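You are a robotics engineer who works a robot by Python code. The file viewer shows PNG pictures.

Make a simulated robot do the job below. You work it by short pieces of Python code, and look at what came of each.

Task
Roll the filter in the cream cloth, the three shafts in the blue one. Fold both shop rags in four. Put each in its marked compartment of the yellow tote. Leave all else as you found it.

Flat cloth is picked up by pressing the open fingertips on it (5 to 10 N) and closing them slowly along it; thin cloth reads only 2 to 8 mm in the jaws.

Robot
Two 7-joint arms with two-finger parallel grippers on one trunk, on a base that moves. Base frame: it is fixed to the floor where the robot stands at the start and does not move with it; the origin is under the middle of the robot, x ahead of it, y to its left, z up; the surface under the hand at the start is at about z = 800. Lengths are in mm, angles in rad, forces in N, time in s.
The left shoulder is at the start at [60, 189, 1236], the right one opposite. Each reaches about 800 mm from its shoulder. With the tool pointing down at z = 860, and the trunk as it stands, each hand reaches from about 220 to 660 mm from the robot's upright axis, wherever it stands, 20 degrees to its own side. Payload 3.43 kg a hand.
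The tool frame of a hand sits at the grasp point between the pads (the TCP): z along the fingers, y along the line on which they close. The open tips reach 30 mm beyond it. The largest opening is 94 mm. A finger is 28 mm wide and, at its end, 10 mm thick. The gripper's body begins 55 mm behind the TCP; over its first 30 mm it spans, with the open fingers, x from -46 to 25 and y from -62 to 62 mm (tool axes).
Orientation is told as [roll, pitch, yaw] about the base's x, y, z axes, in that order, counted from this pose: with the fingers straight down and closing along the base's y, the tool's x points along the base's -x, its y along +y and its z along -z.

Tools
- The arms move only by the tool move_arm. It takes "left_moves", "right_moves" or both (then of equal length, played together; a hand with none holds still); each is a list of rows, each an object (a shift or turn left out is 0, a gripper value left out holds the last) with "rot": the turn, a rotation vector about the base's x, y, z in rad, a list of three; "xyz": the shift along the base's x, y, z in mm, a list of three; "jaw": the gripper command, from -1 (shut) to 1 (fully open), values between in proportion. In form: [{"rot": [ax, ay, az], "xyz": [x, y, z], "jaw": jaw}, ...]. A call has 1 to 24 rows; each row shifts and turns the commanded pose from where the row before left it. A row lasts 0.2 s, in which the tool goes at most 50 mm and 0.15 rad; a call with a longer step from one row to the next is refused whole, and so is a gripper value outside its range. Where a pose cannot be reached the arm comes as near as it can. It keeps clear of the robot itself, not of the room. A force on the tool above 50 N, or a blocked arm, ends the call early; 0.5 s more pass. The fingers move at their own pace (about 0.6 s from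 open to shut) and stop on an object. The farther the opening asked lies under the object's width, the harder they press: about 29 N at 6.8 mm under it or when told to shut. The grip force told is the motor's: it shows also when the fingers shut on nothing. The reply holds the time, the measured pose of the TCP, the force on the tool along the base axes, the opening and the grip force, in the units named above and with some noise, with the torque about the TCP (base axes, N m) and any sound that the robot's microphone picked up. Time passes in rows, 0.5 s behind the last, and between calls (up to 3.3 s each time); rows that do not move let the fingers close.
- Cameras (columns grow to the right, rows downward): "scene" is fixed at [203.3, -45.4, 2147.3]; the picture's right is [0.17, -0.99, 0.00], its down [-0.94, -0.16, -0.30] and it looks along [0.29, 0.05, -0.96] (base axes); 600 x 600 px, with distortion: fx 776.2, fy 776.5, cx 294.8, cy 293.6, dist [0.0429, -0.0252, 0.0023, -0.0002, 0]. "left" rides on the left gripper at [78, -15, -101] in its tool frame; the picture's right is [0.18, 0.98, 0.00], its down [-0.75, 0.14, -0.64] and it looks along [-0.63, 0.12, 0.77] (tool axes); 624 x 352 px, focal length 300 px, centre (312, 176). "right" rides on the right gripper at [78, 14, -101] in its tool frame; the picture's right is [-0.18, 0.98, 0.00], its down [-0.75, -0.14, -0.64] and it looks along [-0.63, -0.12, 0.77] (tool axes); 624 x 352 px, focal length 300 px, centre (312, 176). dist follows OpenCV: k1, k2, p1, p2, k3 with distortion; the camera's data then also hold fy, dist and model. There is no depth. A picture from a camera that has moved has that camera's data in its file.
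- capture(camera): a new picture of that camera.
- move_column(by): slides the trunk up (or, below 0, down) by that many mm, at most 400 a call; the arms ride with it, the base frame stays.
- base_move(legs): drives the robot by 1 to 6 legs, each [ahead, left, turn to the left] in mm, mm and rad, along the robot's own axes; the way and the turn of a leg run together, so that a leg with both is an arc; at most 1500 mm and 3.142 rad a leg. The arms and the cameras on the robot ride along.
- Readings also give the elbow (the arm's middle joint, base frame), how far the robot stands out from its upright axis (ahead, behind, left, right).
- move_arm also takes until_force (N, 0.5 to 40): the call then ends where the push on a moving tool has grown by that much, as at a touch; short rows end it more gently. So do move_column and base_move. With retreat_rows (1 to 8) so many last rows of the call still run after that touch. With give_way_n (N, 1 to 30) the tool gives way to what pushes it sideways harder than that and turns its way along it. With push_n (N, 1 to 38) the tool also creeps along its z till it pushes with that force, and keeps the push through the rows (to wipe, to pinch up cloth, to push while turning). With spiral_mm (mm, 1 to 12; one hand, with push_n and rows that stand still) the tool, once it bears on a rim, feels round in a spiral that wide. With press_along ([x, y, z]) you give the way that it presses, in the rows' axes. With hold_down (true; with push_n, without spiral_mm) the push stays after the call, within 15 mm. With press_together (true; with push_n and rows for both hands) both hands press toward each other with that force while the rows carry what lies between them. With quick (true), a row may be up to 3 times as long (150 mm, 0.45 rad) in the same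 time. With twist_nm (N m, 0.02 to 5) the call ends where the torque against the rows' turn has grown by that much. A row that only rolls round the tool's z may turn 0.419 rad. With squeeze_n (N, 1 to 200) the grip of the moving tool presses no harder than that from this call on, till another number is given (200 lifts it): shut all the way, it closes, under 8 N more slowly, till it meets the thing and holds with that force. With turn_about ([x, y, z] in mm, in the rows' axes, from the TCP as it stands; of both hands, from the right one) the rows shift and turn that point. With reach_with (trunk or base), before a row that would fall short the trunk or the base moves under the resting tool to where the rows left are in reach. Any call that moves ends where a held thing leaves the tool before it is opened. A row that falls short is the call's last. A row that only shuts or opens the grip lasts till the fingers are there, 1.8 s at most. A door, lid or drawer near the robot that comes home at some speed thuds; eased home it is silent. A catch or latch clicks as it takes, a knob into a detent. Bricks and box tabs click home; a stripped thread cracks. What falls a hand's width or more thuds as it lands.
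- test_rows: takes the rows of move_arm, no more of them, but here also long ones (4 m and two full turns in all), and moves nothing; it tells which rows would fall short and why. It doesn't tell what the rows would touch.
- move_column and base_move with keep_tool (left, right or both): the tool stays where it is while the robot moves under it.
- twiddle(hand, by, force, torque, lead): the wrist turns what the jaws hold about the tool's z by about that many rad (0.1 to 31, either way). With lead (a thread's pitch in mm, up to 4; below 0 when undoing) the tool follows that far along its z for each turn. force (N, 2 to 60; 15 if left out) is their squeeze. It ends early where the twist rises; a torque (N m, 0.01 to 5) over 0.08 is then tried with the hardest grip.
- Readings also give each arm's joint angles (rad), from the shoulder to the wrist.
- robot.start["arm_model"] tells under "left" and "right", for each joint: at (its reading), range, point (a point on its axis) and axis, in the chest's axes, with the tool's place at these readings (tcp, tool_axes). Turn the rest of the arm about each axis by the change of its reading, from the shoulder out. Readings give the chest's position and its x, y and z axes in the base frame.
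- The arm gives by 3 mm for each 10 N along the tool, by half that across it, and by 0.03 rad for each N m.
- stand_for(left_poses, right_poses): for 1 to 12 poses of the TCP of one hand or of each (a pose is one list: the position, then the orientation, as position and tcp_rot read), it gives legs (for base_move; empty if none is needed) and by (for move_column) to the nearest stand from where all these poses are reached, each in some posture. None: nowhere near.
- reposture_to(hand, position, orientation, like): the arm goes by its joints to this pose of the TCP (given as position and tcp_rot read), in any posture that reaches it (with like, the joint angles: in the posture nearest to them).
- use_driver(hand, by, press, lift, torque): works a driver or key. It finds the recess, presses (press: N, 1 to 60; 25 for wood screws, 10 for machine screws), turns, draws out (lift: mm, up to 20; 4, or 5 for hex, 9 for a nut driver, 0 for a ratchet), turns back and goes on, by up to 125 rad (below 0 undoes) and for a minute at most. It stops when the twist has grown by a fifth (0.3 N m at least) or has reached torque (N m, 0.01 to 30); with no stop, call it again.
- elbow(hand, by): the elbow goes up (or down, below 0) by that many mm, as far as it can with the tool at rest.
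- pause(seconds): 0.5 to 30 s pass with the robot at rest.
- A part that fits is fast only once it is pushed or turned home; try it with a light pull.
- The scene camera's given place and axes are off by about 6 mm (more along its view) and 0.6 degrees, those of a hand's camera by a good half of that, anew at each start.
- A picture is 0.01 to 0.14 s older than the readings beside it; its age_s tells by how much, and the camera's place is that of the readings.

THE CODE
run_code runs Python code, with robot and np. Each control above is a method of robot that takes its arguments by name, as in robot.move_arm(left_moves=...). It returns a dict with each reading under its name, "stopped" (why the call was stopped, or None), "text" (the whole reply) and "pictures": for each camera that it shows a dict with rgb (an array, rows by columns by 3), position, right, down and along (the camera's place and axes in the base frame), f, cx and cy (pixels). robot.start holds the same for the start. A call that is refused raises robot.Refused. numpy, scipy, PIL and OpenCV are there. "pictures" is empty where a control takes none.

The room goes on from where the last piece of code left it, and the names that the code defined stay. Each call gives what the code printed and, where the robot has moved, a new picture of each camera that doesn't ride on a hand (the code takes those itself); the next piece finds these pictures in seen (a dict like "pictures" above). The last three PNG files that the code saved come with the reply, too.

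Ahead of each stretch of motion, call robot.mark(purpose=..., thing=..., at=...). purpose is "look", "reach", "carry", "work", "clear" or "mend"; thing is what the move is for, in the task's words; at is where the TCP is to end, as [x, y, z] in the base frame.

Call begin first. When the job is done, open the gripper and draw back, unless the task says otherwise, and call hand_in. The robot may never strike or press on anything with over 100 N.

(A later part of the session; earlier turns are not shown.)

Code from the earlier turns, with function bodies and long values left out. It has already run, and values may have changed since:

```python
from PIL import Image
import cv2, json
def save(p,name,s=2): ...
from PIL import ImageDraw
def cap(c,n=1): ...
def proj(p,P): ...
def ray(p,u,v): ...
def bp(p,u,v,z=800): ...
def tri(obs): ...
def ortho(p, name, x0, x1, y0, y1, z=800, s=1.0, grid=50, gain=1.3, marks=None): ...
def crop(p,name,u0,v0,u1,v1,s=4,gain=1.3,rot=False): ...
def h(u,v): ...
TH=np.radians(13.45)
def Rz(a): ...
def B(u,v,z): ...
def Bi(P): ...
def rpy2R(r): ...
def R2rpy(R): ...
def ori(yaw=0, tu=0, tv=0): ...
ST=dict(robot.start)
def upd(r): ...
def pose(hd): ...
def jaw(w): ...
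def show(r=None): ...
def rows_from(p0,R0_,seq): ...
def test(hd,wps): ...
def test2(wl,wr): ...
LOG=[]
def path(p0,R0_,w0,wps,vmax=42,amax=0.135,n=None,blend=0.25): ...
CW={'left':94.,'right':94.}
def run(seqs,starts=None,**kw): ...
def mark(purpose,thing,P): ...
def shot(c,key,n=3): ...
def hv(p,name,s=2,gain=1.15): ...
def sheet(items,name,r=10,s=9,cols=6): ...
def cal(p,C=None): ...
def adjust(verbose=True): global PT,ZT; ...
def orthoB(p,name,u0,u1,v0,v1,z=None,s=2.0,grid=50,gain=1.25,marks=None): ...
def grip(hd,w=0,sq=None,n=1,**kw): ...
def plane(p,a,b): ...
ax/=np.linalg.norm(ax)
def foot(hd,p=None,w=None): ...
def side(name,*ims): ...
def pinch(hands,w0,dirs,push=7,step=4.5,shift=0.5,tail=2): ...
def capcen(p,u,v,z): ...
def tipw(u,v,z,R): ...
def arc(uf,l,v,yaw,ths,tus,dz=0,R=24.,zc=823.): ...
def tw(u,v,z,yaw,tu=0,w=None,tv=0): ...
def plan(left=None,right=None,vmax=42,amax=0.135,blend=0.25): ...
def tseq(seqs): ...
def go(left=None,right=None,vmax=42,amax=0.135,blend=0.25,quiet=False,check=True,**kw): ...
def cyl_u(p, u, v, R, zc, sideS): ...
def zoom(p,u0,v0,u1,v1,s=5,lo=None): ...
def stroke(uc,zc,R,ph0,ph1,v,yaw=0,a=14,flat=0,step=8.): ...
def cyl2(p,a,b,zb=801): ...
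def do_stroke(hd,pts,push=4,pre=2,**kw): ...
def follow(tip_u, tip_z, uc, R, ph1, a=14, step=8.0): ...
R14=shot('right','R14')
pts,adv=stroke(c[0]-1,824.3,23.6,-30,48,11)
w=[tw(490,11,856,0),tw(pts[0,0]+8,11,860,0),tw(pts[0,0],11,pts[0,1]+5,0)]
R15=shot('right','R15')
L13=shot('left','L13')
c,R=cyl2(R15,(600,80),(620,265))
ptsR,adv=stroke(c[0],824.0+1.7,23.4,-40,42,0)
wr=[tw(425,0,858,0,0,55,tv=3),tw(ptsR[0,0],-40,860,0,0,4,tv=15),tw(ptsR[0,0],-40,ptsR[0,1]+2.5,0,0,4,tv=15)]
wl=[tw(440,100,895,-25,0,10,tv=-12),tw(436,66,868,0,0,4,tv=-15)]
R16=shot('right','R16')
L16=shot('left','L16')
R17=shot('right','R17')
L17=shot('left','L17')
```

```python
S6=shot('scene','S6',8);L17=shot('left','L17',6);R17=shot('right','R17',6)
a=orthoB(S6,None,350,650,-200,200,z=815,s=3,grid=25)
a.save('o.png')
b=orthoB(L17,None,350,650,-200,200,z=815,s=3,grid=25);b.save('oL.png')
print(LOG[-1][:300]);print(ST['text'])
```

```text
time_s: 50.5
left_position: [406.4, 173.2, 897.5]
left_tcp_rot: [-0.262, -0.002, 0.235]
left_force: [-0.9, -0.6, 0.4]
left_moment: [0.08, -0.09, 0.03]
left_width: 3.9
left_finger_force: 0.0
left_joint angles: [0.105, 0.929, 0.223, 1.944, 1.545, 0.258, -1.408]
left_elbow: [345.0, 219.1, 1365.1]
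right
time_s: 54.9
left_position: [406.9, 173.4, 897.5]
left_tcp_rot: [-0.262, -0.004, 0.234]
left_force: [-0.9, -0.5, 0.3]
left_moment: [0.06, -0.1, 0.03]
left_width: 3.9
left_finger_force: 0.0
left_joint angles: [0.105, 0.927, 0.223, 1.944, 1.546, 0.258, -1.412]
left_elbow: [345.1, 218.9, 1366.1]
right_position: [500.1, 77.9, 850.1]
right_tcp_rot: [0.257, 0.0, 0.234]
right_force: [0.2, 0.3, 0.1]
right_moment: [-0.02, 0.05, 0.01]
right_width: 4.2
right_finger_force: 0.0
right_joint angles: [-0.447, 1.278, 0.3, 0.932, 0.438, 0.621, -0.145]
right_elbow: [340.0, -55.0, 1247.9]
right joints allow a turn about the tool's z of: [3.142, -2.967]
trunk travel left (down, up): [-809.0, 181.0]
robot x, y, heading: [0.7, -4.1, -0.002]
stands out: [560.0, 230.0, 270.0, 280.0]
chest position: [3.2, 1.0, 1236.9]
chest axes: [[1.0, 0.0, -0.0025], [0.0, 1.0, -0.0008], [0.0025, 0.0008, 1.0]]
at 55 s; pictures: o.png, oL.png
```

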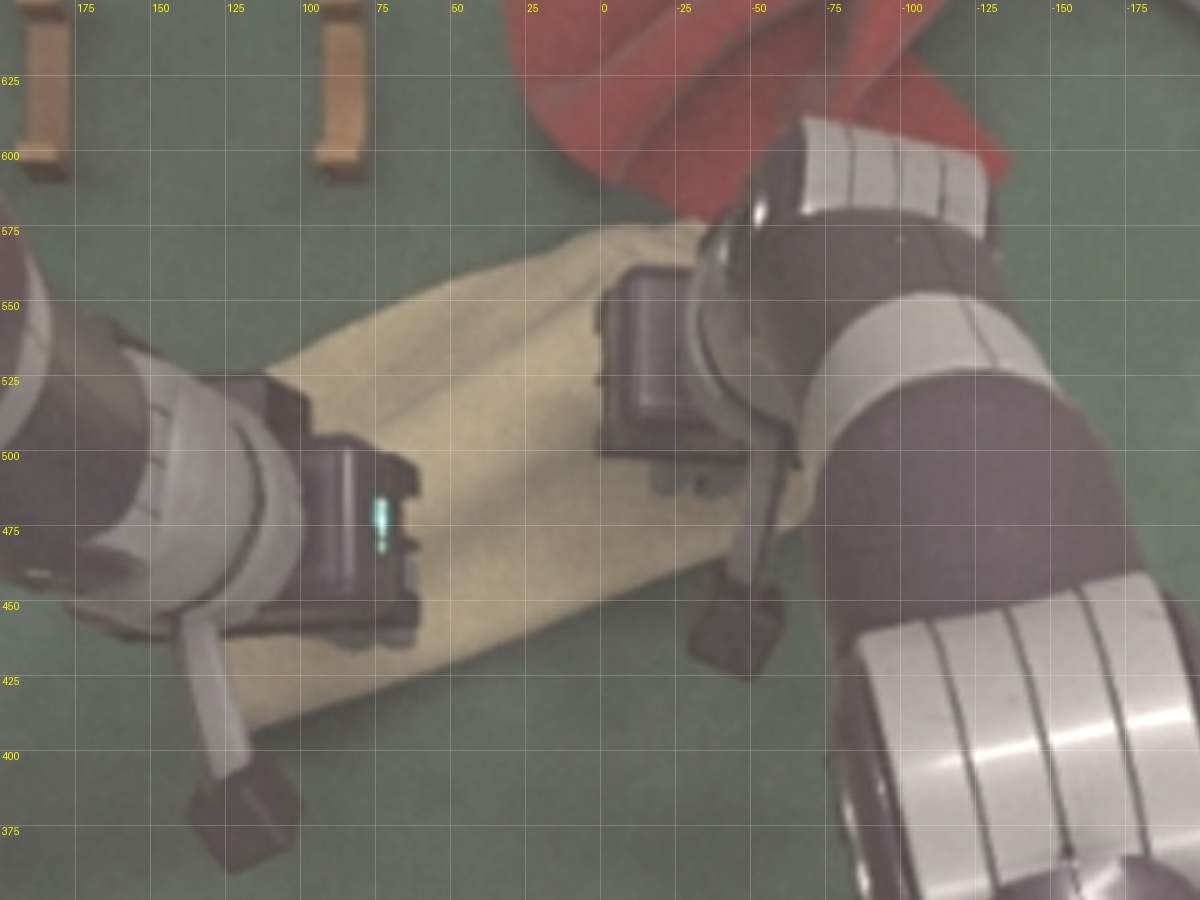

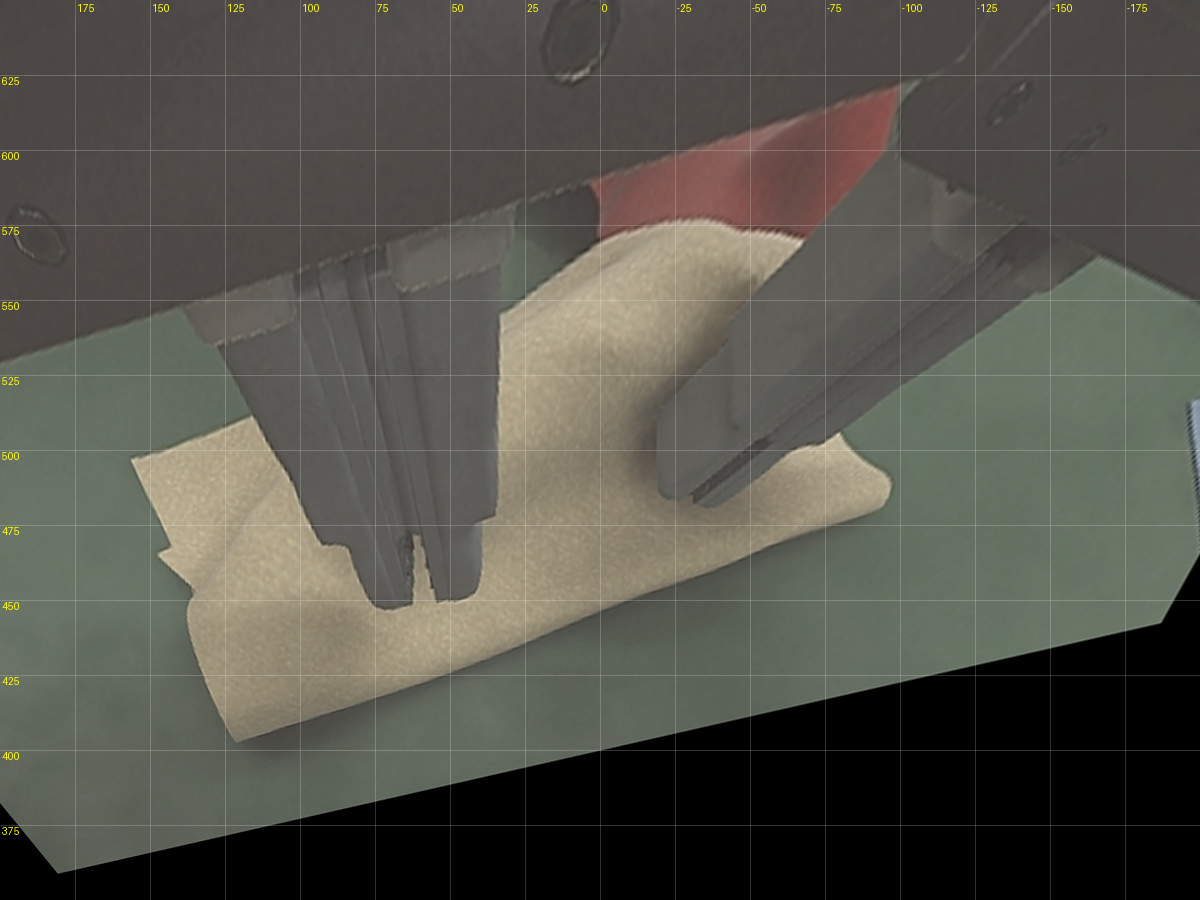

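```python
wr=[tw(497,-46,860,0,0,30,tv=15),tw(480,-150,915,60,0,94,tv=0)]
wl=[tw(420,185,915,-50,0,94,tv=0)]
print(tseq(plan(left=wl,right=wr)))
mark('look','filter roll',wr[-1][0])
go(left=wl,right=wr,vmax=35)
print(ST['left_joint angles'],ST['right_joint angles'])
S6=shot('scene','S6',8);L18=shot('left','L18',6);R18=shot('right','R18',6)
orthoB(S6,'o.png',350,650,-200,200,z=815,s=3,grid=25);hv(L18,'L.png');hv(R18,'R.png')
```

```text
every row is in reach
t 57.7 stopped None
  left uvz [420.6 184.3 945.1] rpy [ -0.2   0.  -50.2] F [-0.2 -0.3 -0.1] w 93.9 g 0.1
  right uvz [ 480.5 -149.9  944.9] rpy [ 0.4  0.  60.1] F [0.4 0.3 0.4] w 94.1 g 0.1
  > left joints allow a turn about the tool's z of: [2.094, -4.014]
  > right joints allow a turn about the tool's z of: [3.84, -1.92]
[0.281, 0.918, -0.115, 2.274, 0.026, 0.066, -0.949] [-0.335, 0.862, 0.422, 1.243, 0.007, 0.618, -0.955]
at 58 s; pictures: scene, o.png, L.png, R.png
```

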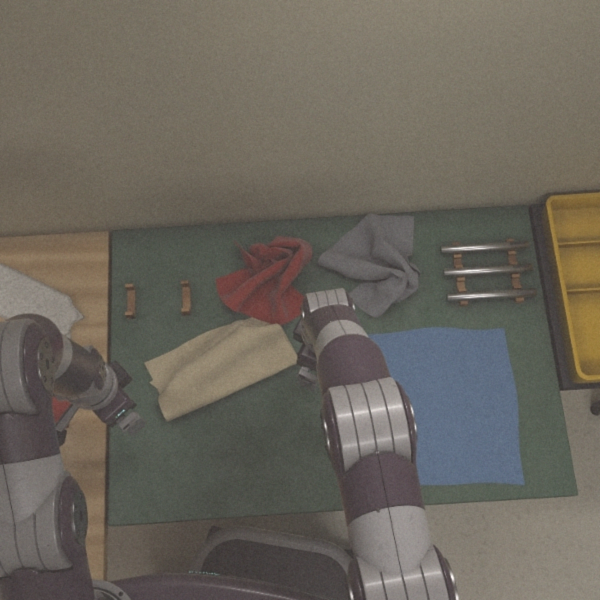

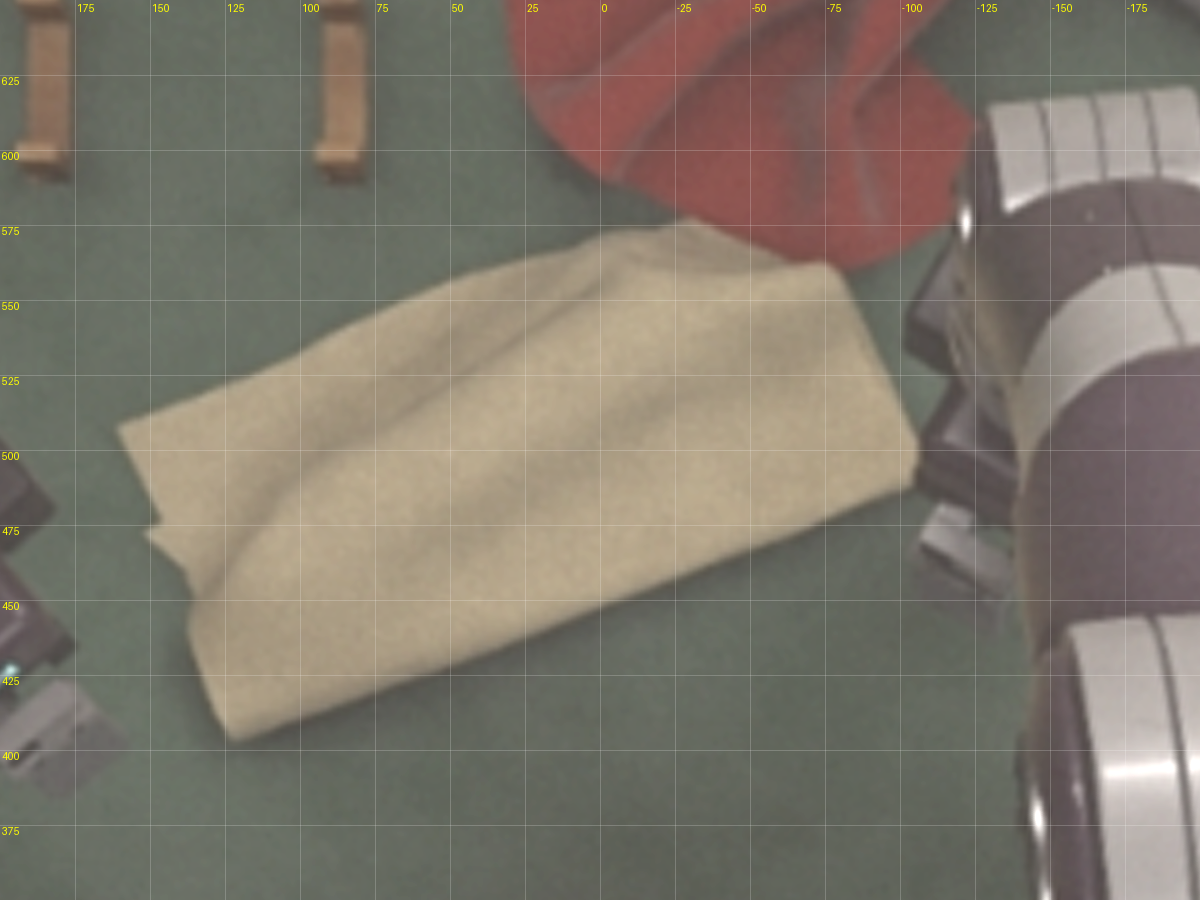

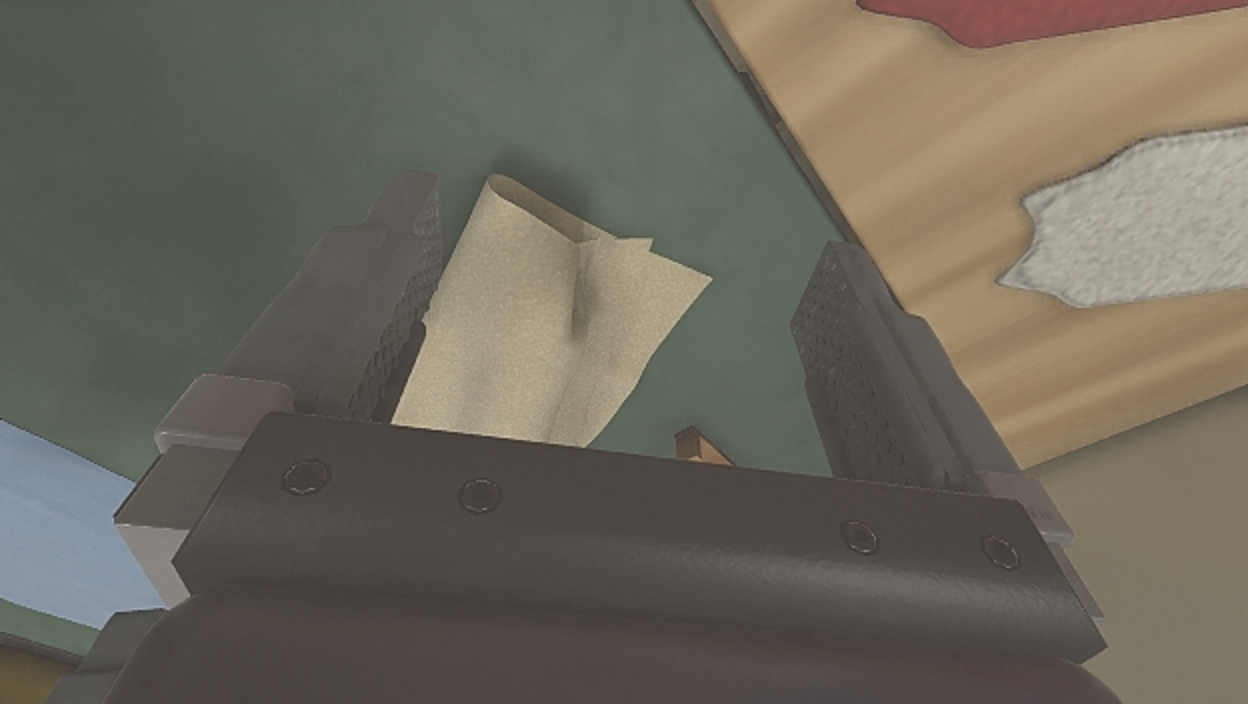

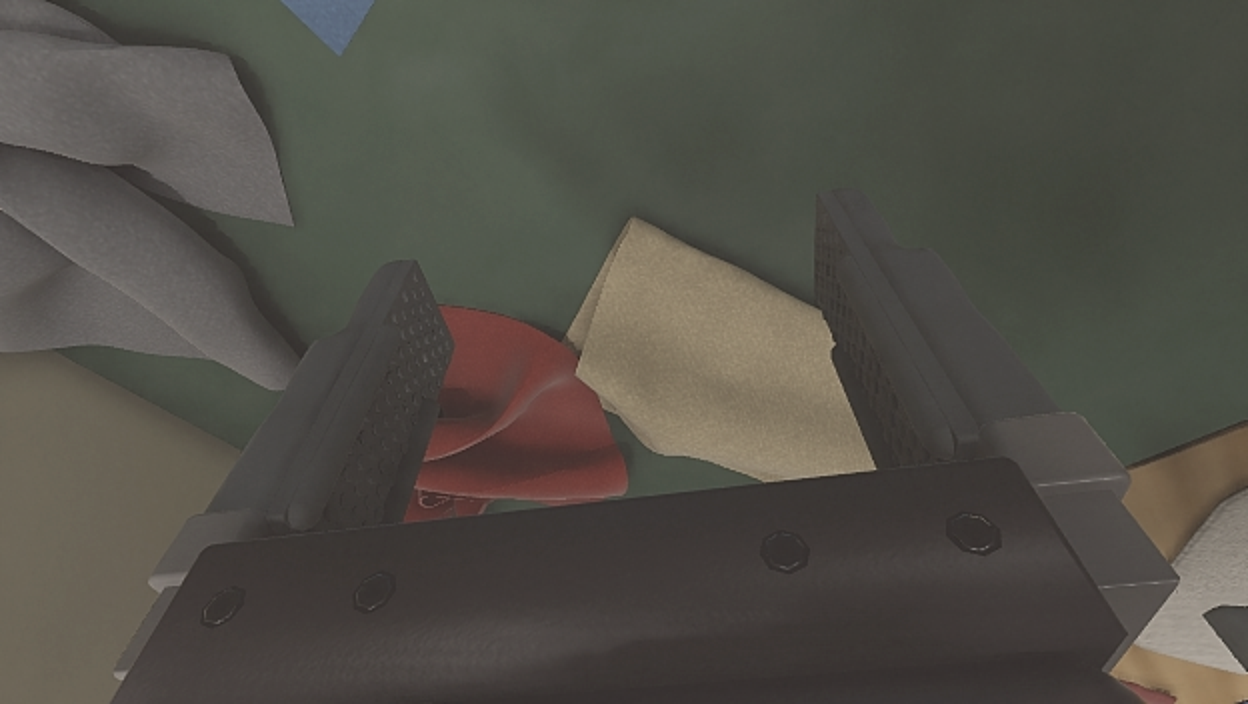

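```python
print(tri([(cal(S6),*proj(cal(S6),B(560,-77,815))),(cal(R18),*h(576,375))]))
wr=[tw(500,-20,905,100,0,86),tw(511,32,880,112,0,80)]
wl=[tw(400,215,915,-40,0,40)]
mark('mend','filter roll',B(511,32,838))
go(left=wl,right=wr,vmax=35)
R19=shot('right','R19',6);hv(R19,'R.png',gain=1.4);L19=shot('left','L19',6);hv(L19,'L.png')
orthoB(R19,'o.png',380,620,-120,200,z=835,s=3,grid=25,gain=1.5,marks=foot('right'))
```

```text
(array([563.4064379 ,  52.96882313, 829.24161549]), [array([ 1.2, -2.4]), array([ 4.9, -1.3])])
t 59.7 stopped None
  left uvz [399.6 216.  945.3] rpy [ -0.2   0.  -39.9] F [-0.1 -0.5 -0.1] w 39.8 g 0.0
  right uvz [510.9  31.9 909.7] rpy [  0.   -0.2 112.1] F [ 0.3 -0.2  0.4] w 81.4 g 0.0
  > left joints allow a turn about the tool's z of: [4.887, -6.283]
  > right joints allow a turn about the tool's z of: [4.538, -1.396]
at 60 s; pictures: scene, R.png, L.png, o.png
```

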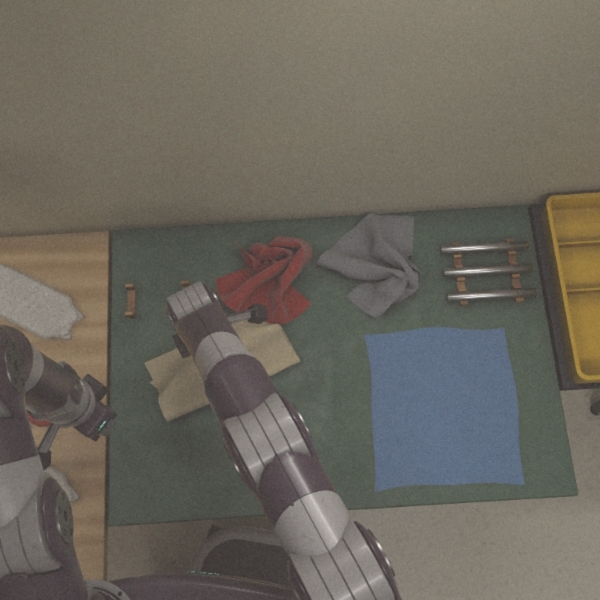

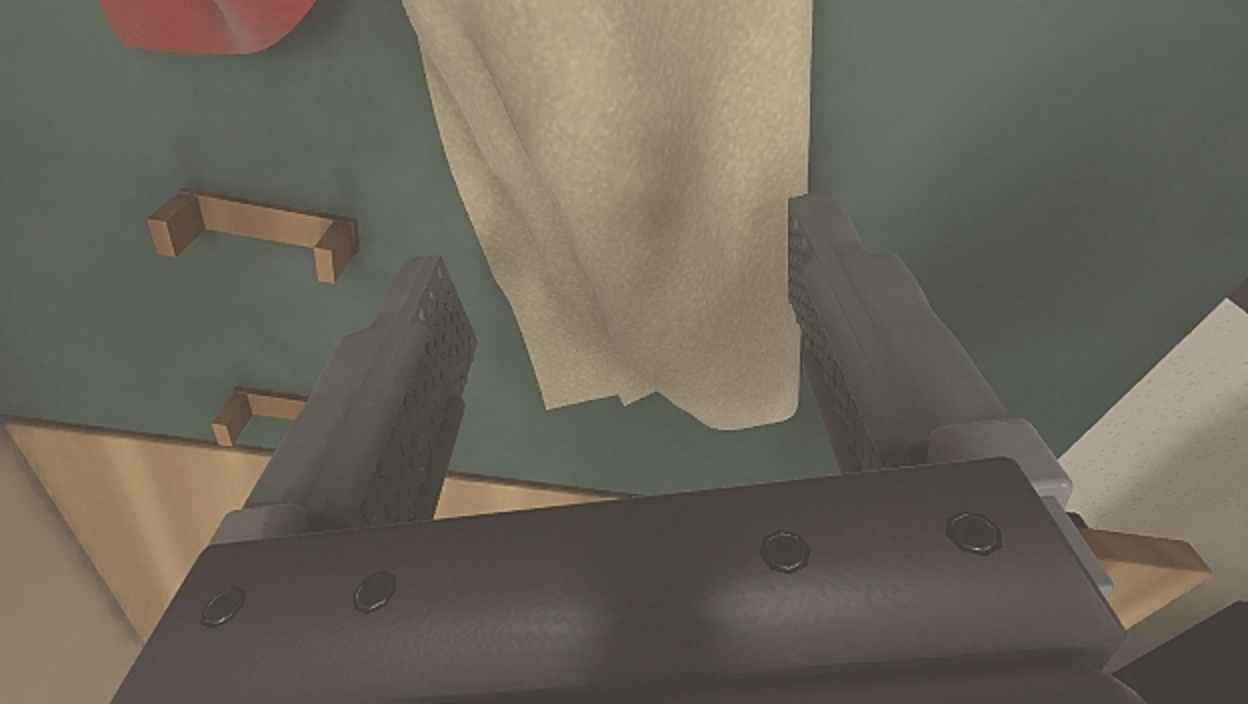

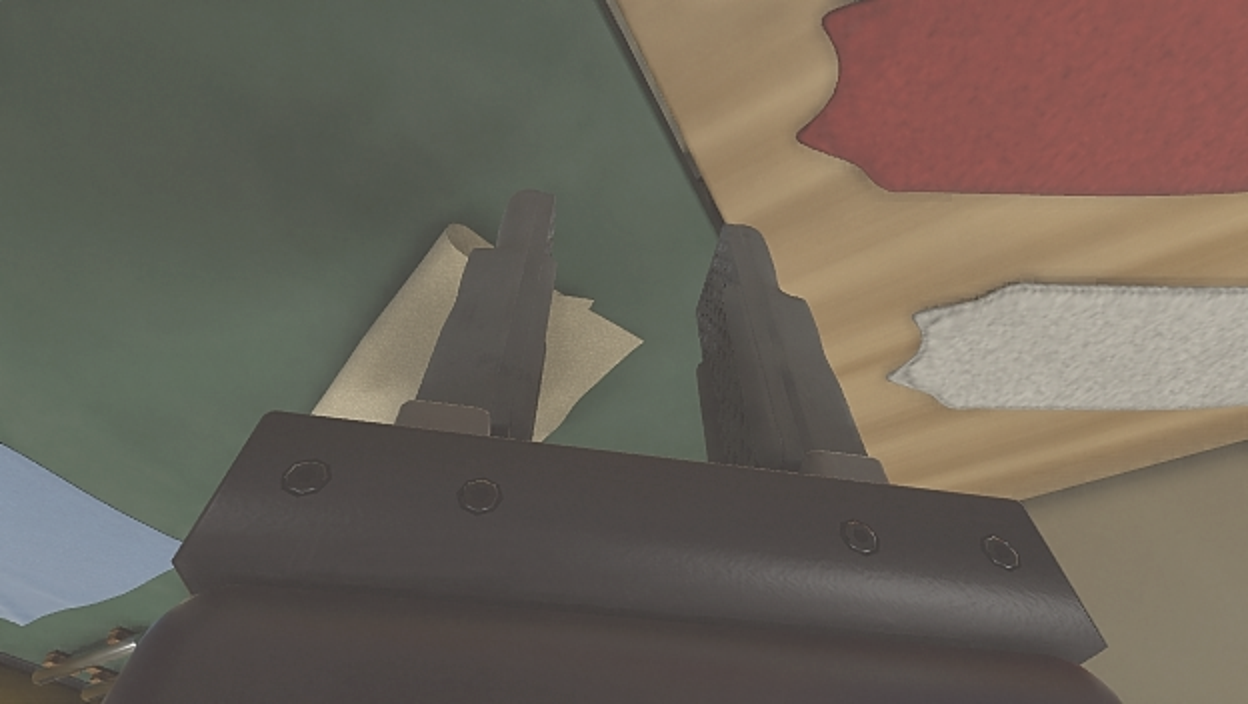

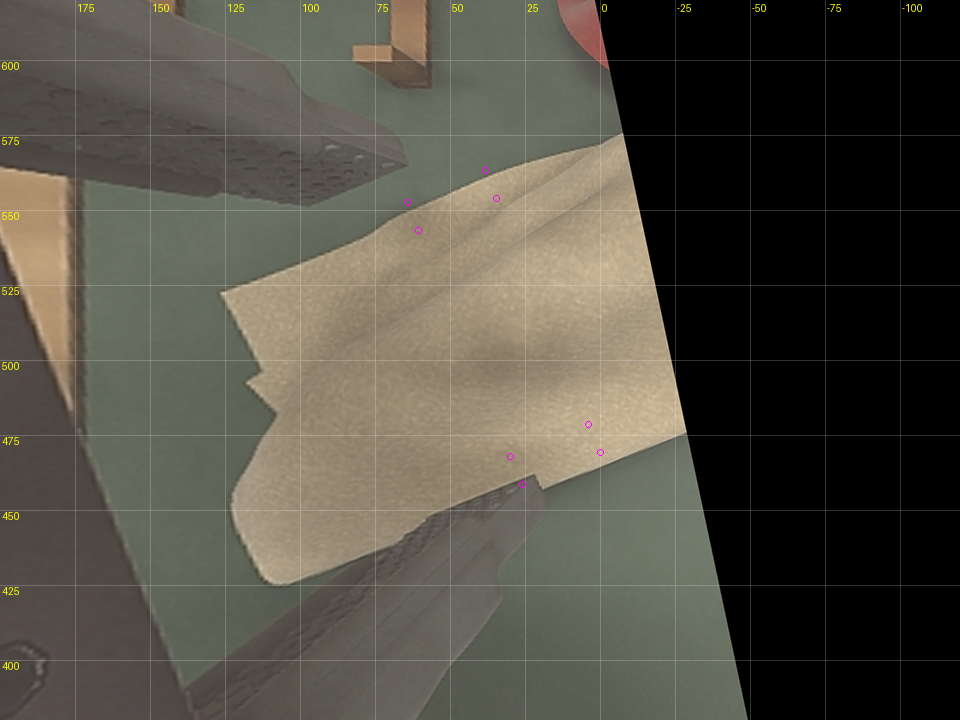

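```python
OFF={'left':np.zeros(3),'right':B(-8,0,-1.2),'scene':np.zeros(3)}  # true - told
def calw(p):
    q=cal(p);q['position']=q['position']+OFF[p['cam']];return q
def warpB(p,u0,u1,v0,v1,z,s):
    us=u1-np.arange(int((u1-u0)*s))/s;vs=v1-np.arange(int((v1-v0)*s))/s
    Uu,Vv=np.meshgrid(us,vs,indexing='ij');P=np.stack([Uu,Vv,np.full_like(Uu,z)],-1)@Rz(TH).T
    uv=np.nan_to_num(proj(calw(p),P),nan=-10).astype(np.float32)
    return cv2.remap(p['rgb'].astype(np.float32).mean(2),uv[...,0],uv[...,1],cv2.INTER_CUBIC)
import matplotlib; matplotlib.use('Agg'); import matplotlib.pyplot as plt
a=np.radians(20.6);e1=np.array([np.cos(a),np.sin(a),0]);e2=np.array([np.sin(a),-np.cos(a),0]) # e1 along cloth, e2 along fold
O=np.array([445,9,0.])
fig,ax=plt.subplots(figsize=(12,6))
def tl(p,px,lab,two=True):
    q=calw(p);c=Bi(q['position'])-O
    for x in px:
        d=Bi(ray(q,*(h(*x) if two else x)));ts=[(z-c[2])/d[2] for z in(795,865)];P=np.array([c+t*d for t in ts])
        ax.plot(P@e1,P[:,2],label=f'{lab} along={(P@e2).mean():.0f}')
tl(R19,[(811,100),(799,380)],'R19 rear');tl(R18,[(700,250),(810,306)],'R18 rear');tl(L18,[(445,262),(400,410)],'L18 rear');tl(L19,[(380,318),(320,403)],'L19 rear')
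tl(L17,[(600,137),(750,127)],'L17 rear');tl(R17,[(560,132)],'R17 rear')
tl(S6,[proj(cal(S6),B(440,20,815))],'S rear',False)
tl(R18,[(700,458)],'R18 front');tl(R17,[(860,343)],'R17 front');tl(L17,[(500,400)],'L17 front');tl(R19,[(450,170)],'R19 front')
ax.set_aspect('equal');ax.legend(fontsize=7);ax.grid();ax.set_xlim(-40,180);plt.savefig('pl.png');plt.close()
```

```text
Traceback (most recent call last):
  File "code32", line 10, in <module>
    import matplotlib; matplotlib.use('Agg'); import matplotlib.pyplot as plt
    ^^^^^^^^^^^^^^^^^
ModuleNotFoundError: No module named 'matplotlib'
at 60 s; pictures: none, as the robot has not moved
```

```python
a=np.radians(20.6);e1=np.array([np.cos(a),np.sin(a),0]);e2=np.array([np.sin(a),-np.cos(a),0]);O=np.array([445,9,0.])
I=Image.new('RGB',(1100,400),'white');D=ImageDraw.Draw(I)
def XY(x,z): return ((x+40)*5,(870-z)*5)
for x in range(-40,180,20): D.line([XY(x,790),XY(x,870)],fill=(220,220,220));D.text(XY(x,794),str(x),fill='black')
for z in range(800,870,10): D.line([XY(-40,z),XY(180,z)],fill=(220,220,220));D.text(XY(-40,z),str(z),fill='black')
cols=iter(['red','green','blue','orange','purple','brown','black','magenta','teal','olive','gray']);k=0
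def tl(p,px,lab,two=True):
    global k
    q=calw(p);c=Bi(q['position'])-O;col=next(cols)
    for x in px:
        d=Bi(ray(q,*(h(*x) if two else x)));P=np.array([c+(z-c[2])/d[2]*d for z in(795,865)])
        D.line([XY(P[0]@e1,795),XY(P[1]@e1,865)],fill=col);D.text((950,12*k),f'{lab} {(P@e2).mean():.0f}',fill=col);k+=1
tl(R19,[(811,100),(799,380)],'R19 rear');tl(R18,[(700,250),(810,306)],'R18 rear');tl(L18,[(445,262),(400,410)],'L18 rear');tl(L19,[(380,318),(320,403)],'L19 rear')
tl(L17,[(600,137),(750,127)],'L17 rear');tl(R17,[(560,132)],'R17 rear')
tl(S6,[proj(cal(S6),B(440,20,815))],'S rear',False)
tl(R18,[(700,458)],'R18 front');tl(R17,[(860,343)],'R17 front');tl(L17,[(500,400)],'L17 front');tl(R19,[(450,170)],'R19 front')
I.save('pl.png')
from scipy.ndimage import gaussian_filter as gf
def sweep(pa,pb,u0,u1,v0,v1,zs,s=1.5,sig=7,sh=3):
    best=None
    for z in zs:
        A=warpB(pa,u0,u1,v0,v1,z,s);Bb=warpB(pb,u0,u1,v0,v1,z,s)
        A=gf(A,.8)-gf(A,3);Bb=gf(Bb,.8)-gf(Bb,3);A=np.clip(A,-4,4);Bb=np.clip(Bb,-4,4);m=None
        for dx in range(-sh,sh+1):
            for dy in range(-sh,sh+1):
                Bs=np.roll(Bb,(dx,dy),(0,1));n=gf(A*Bs,sig)/np.sqrt(gf(A*A,sig)*gf(Bs*Bs,sig)+1e-3)
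                m=n if m is None else np.maximum(m,n)
        if best is None: best=m;bz=np.full(m.shape,z,float)
        else: bz[m>best]=z;best=np.maximum(m,best)
    return bz,best
bz,be=sweep(R19,R17,400,590,-110,170,np.arange(798,856,1.0),sh=2)
im=cv2.applyColorMap(((bz-798)/58*255).astype(np.uint8),cv2.COLORMAP_JET)[...,::-1]*np.clip((be-0.25)*3,0,1)[...,None]
Image.fromarray(im.astype(np.uint8)).resize((840,570)).save('d.png')
```

```text
at 60 s; pictures: pl.png, d.png
```

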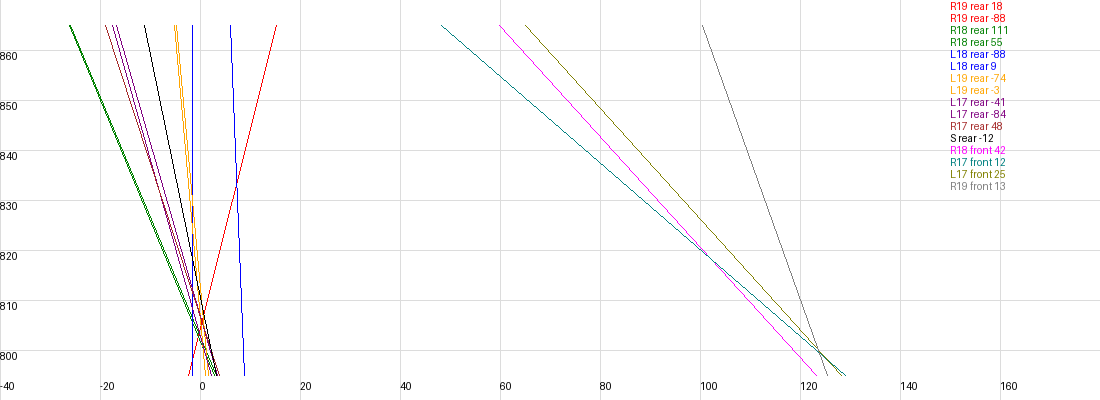

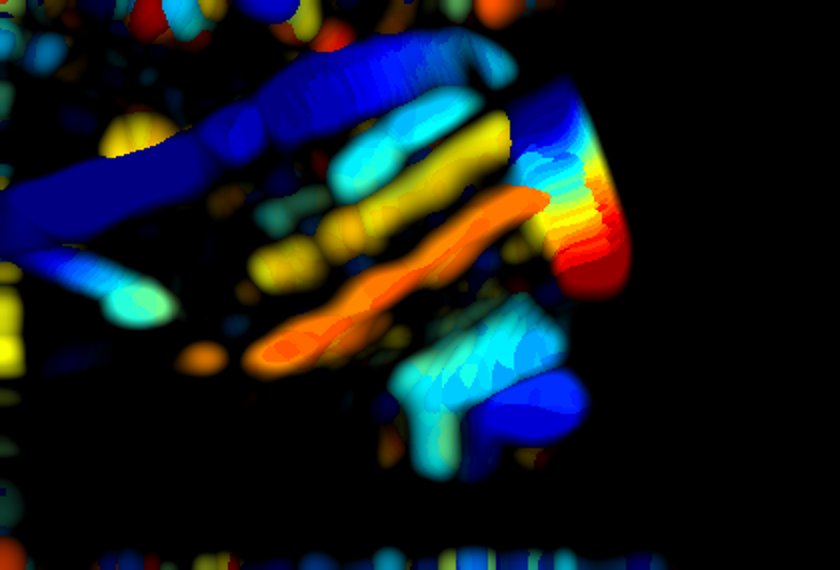

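```python
go(right=[tw(503,40,850,112,0,76),tw(503,40,811,112,0,74)],vmax=18)
R20=shot('right','R20',3)
p,R=pose('right')
r=run({'right':[(p,R,w) for w in(68,62,56,50,44,36,30)]},squeeze_n=15);show(r)
R21=shot('right','R21',3);hv(R20,'R.png',gain=1.4);hv(R21,'R2.png',gain=1.4);print(ST['right_moment'])
```

```text
t 61.3 stopped None
  left uvz [399.5 215.9 945.1] rpy [ -0.2   0.1 -40. ] F [-0.1 -0.1 -0.3] w 39.8 g 0.0
  right uvz [502.9  39.8 840.5] rpy [1.000e-01 0.000e+00 1.117e+02] F [-0.   0.4  0.3] w 72.3 g 0.1
  > right joints allow a turn about the tool's z of: [4.363, -1.396]
t 68.8 stopped None
  left uvz [399.5 215.9 945.1] rpy [ -0.2   0.1 -40. ] F [-0.1 -0.3 -0.3] w 39.8 g 0.1
  right uvz [503.   39.9 840.6] rpy [1.000e-01 0.000e+00 1.117e+02] F [0.1 0.6 0.9] w 45.8 g 15.2
  > right joints allow a turn about the tool's z of: [4.363, -1.396]
[-0.06, 0.01, 0.0]
at 69 s; pictures: scene, R.png, R2.png
```

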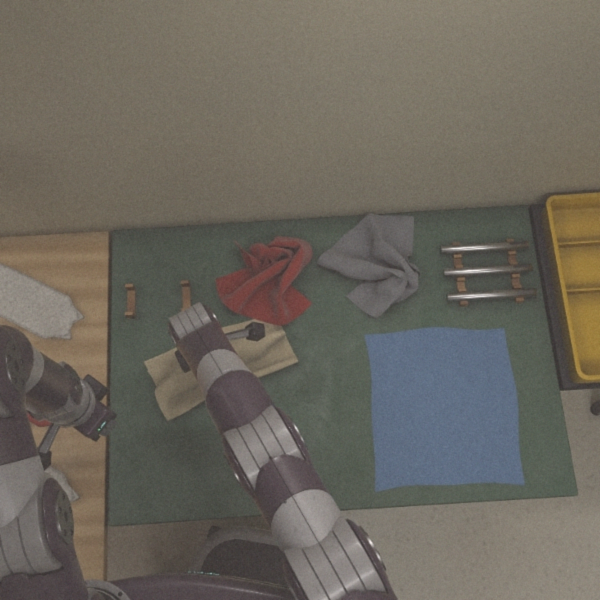

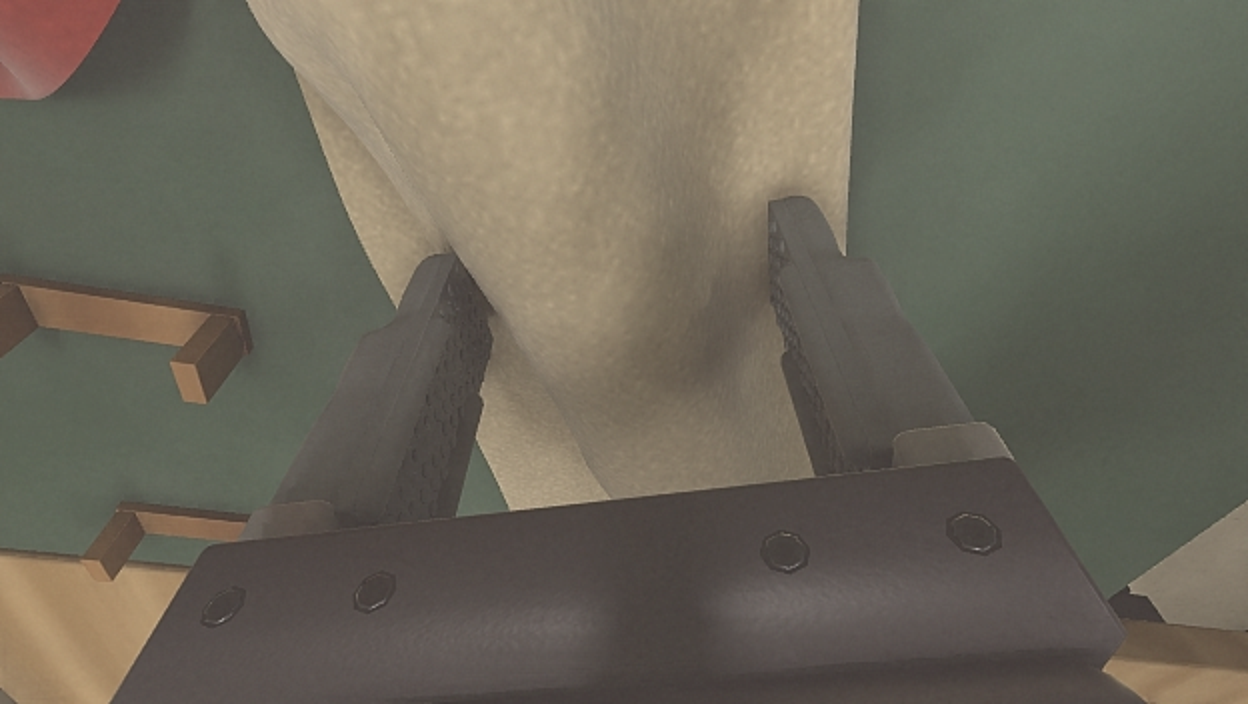

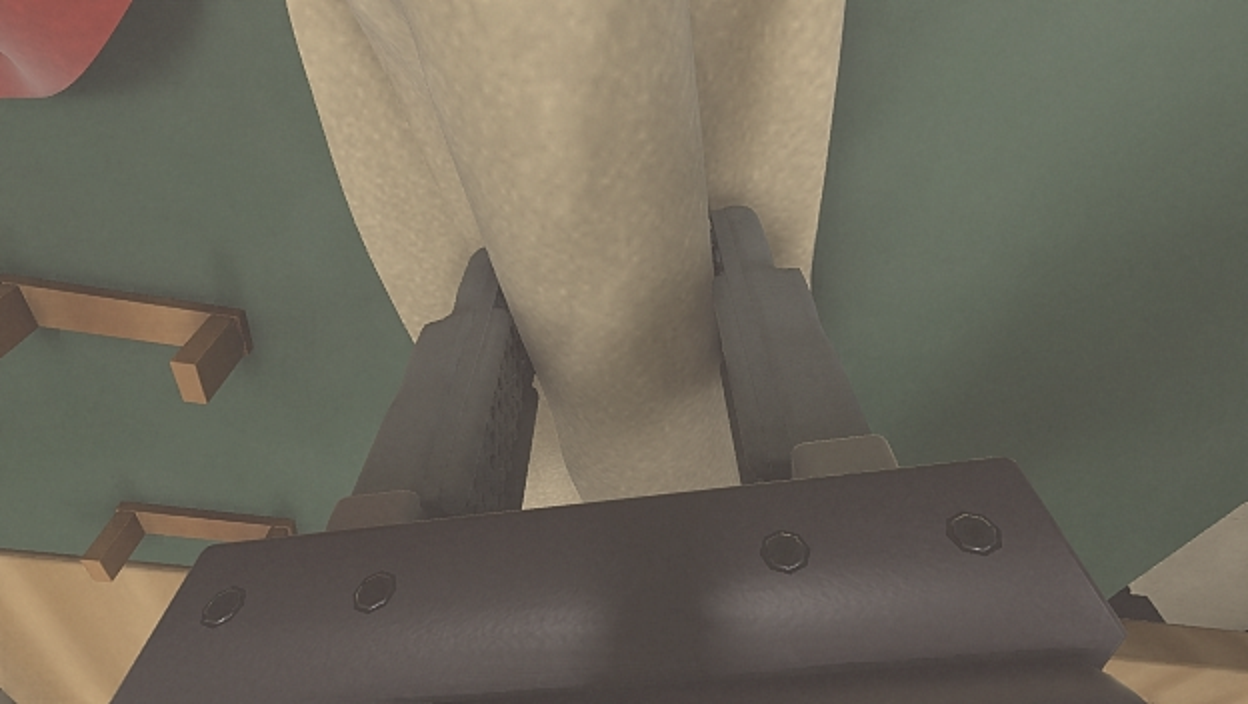

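```python
print(capcen(R21,640,365,845))
CW['right']=30
mark('mend','filter roll',B(400,20,842))
go(right=[tw(496,37,870,110),tw(478,22,945,92),tw(462,20,925,90)],vmax=25)
R22=shot('right','R22',3);hv(R22,'R.png',gain=1.4);L22=shot('left','L22',3);hv(L22,'L.png')
```

```text
[499.7  39.1 845. ]
t 71.3 stopped None
  left uvz [399.6 215.9 945.1] rpy [ -0.2   0.1 -40. ] F [ 0.2 -0.1 -0.4] w 39.8 g 0.2
  right uvz [461.8  19.9 955.8] rpy [-0.4  0.1 90.1] F [ 0.1 -0.  -0.6] w 45.8 g 14.0
  > right joints allow a turn about the tool's z of: [4.014, -1.745]
at 72 s; pictures: scene, R.png, L.png
```

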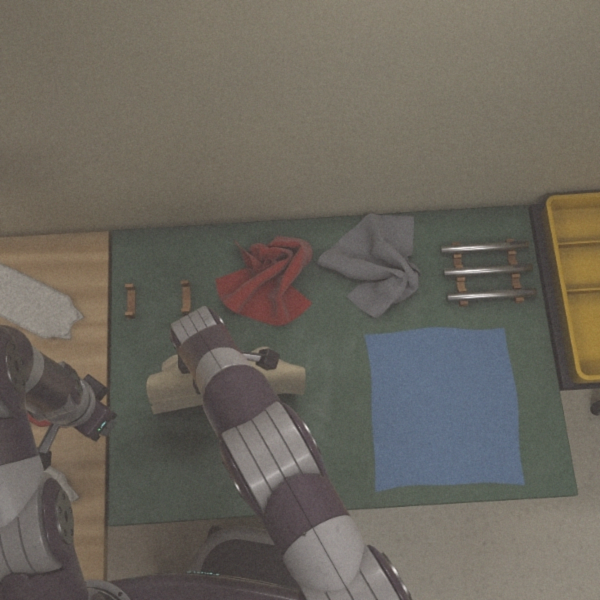

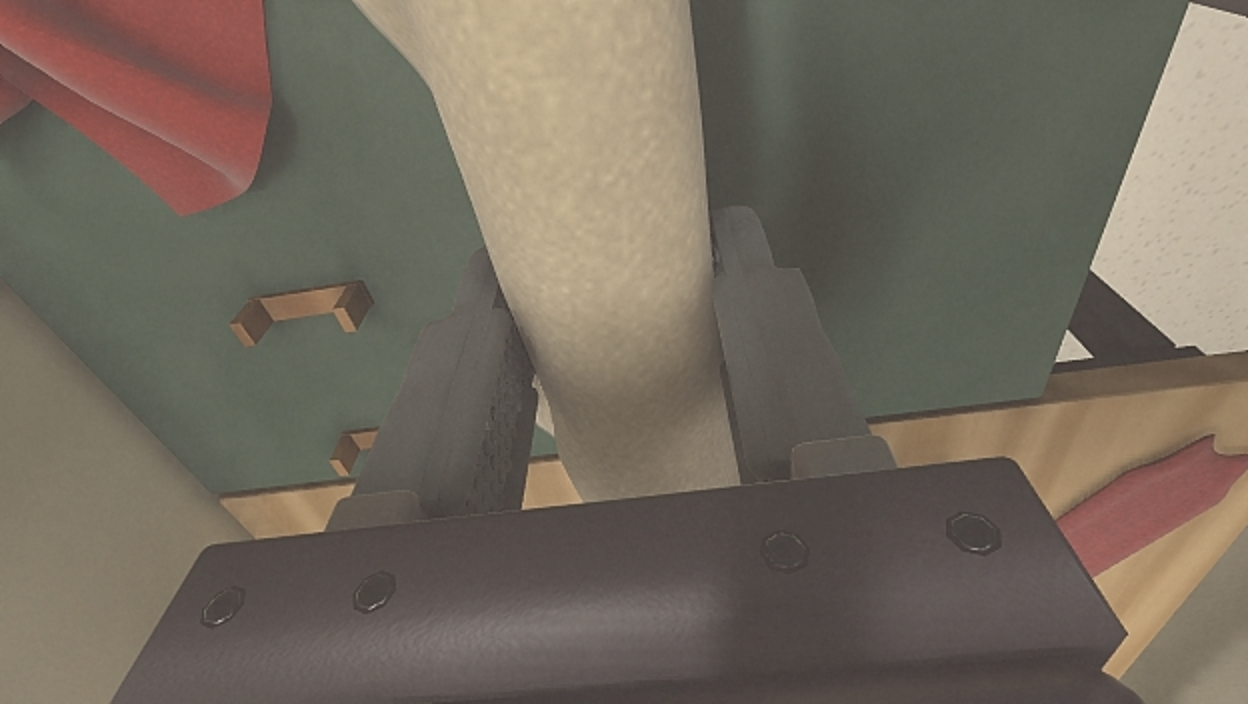

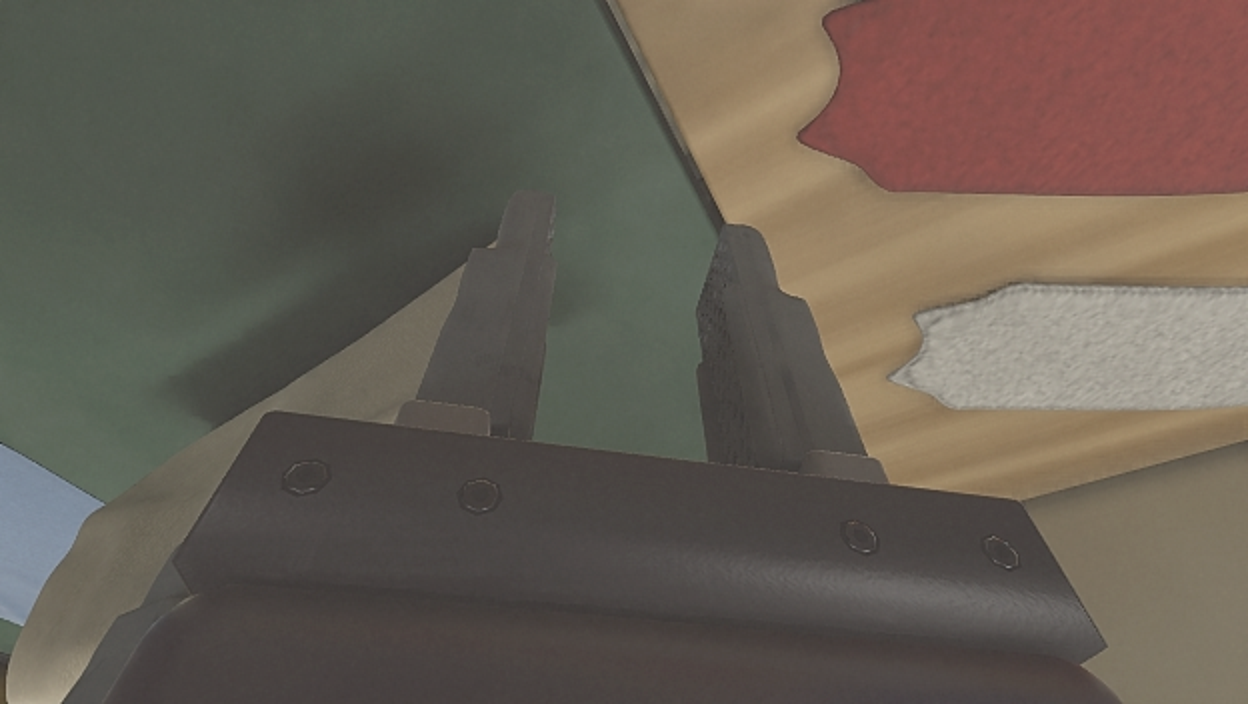

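```python
mark('mend','filter roll',B(345,20,841))
go(right=[tw(435,20,885,90),tw(390,20,840,90),tw(345,20,816,90)],vmax=22,quiet=True)
go(right=[tw(344,20,806,90)],vmax=3,until_force=2.0)
R23=shot('right','R23',3);hv(R23,'R.png',gain=1.4);L22=shot('left','L22',3);hv(L22,'L.png')
S7=shot('scene','S7',6);orthoB(S7,'o.png',250,560,-200,200,z=805,s=3,grid=25)
```

```text
t 76.5 stopped stopped in row 5 (right hand): the force on the tool changed by as much as was asked; the commanded pose now lies on the row's line, as far along as the tool got
  left uvz [399.4 215.9 945. ] rpy [ -0.2   0.  -40. ] F [ 0.2 -0.3 -0.3] w 39.8 g 0.0
  right uvz [344.3  19.9 840. ] rpy [ 0.   0.1 90.3] F [ 0.2 -0.   0.8] w 45.8 g 14.3
  > right joints allow a turn about the tool's z of: [3.84, -1.92]
  > stopped in row 5 (right hand): the force on the tool changed by as much as was asked; the commanded pose now lies on the row's line, as far along as the tool got
at 79 s; pictures: scene, R.png, L.png, o.png
```

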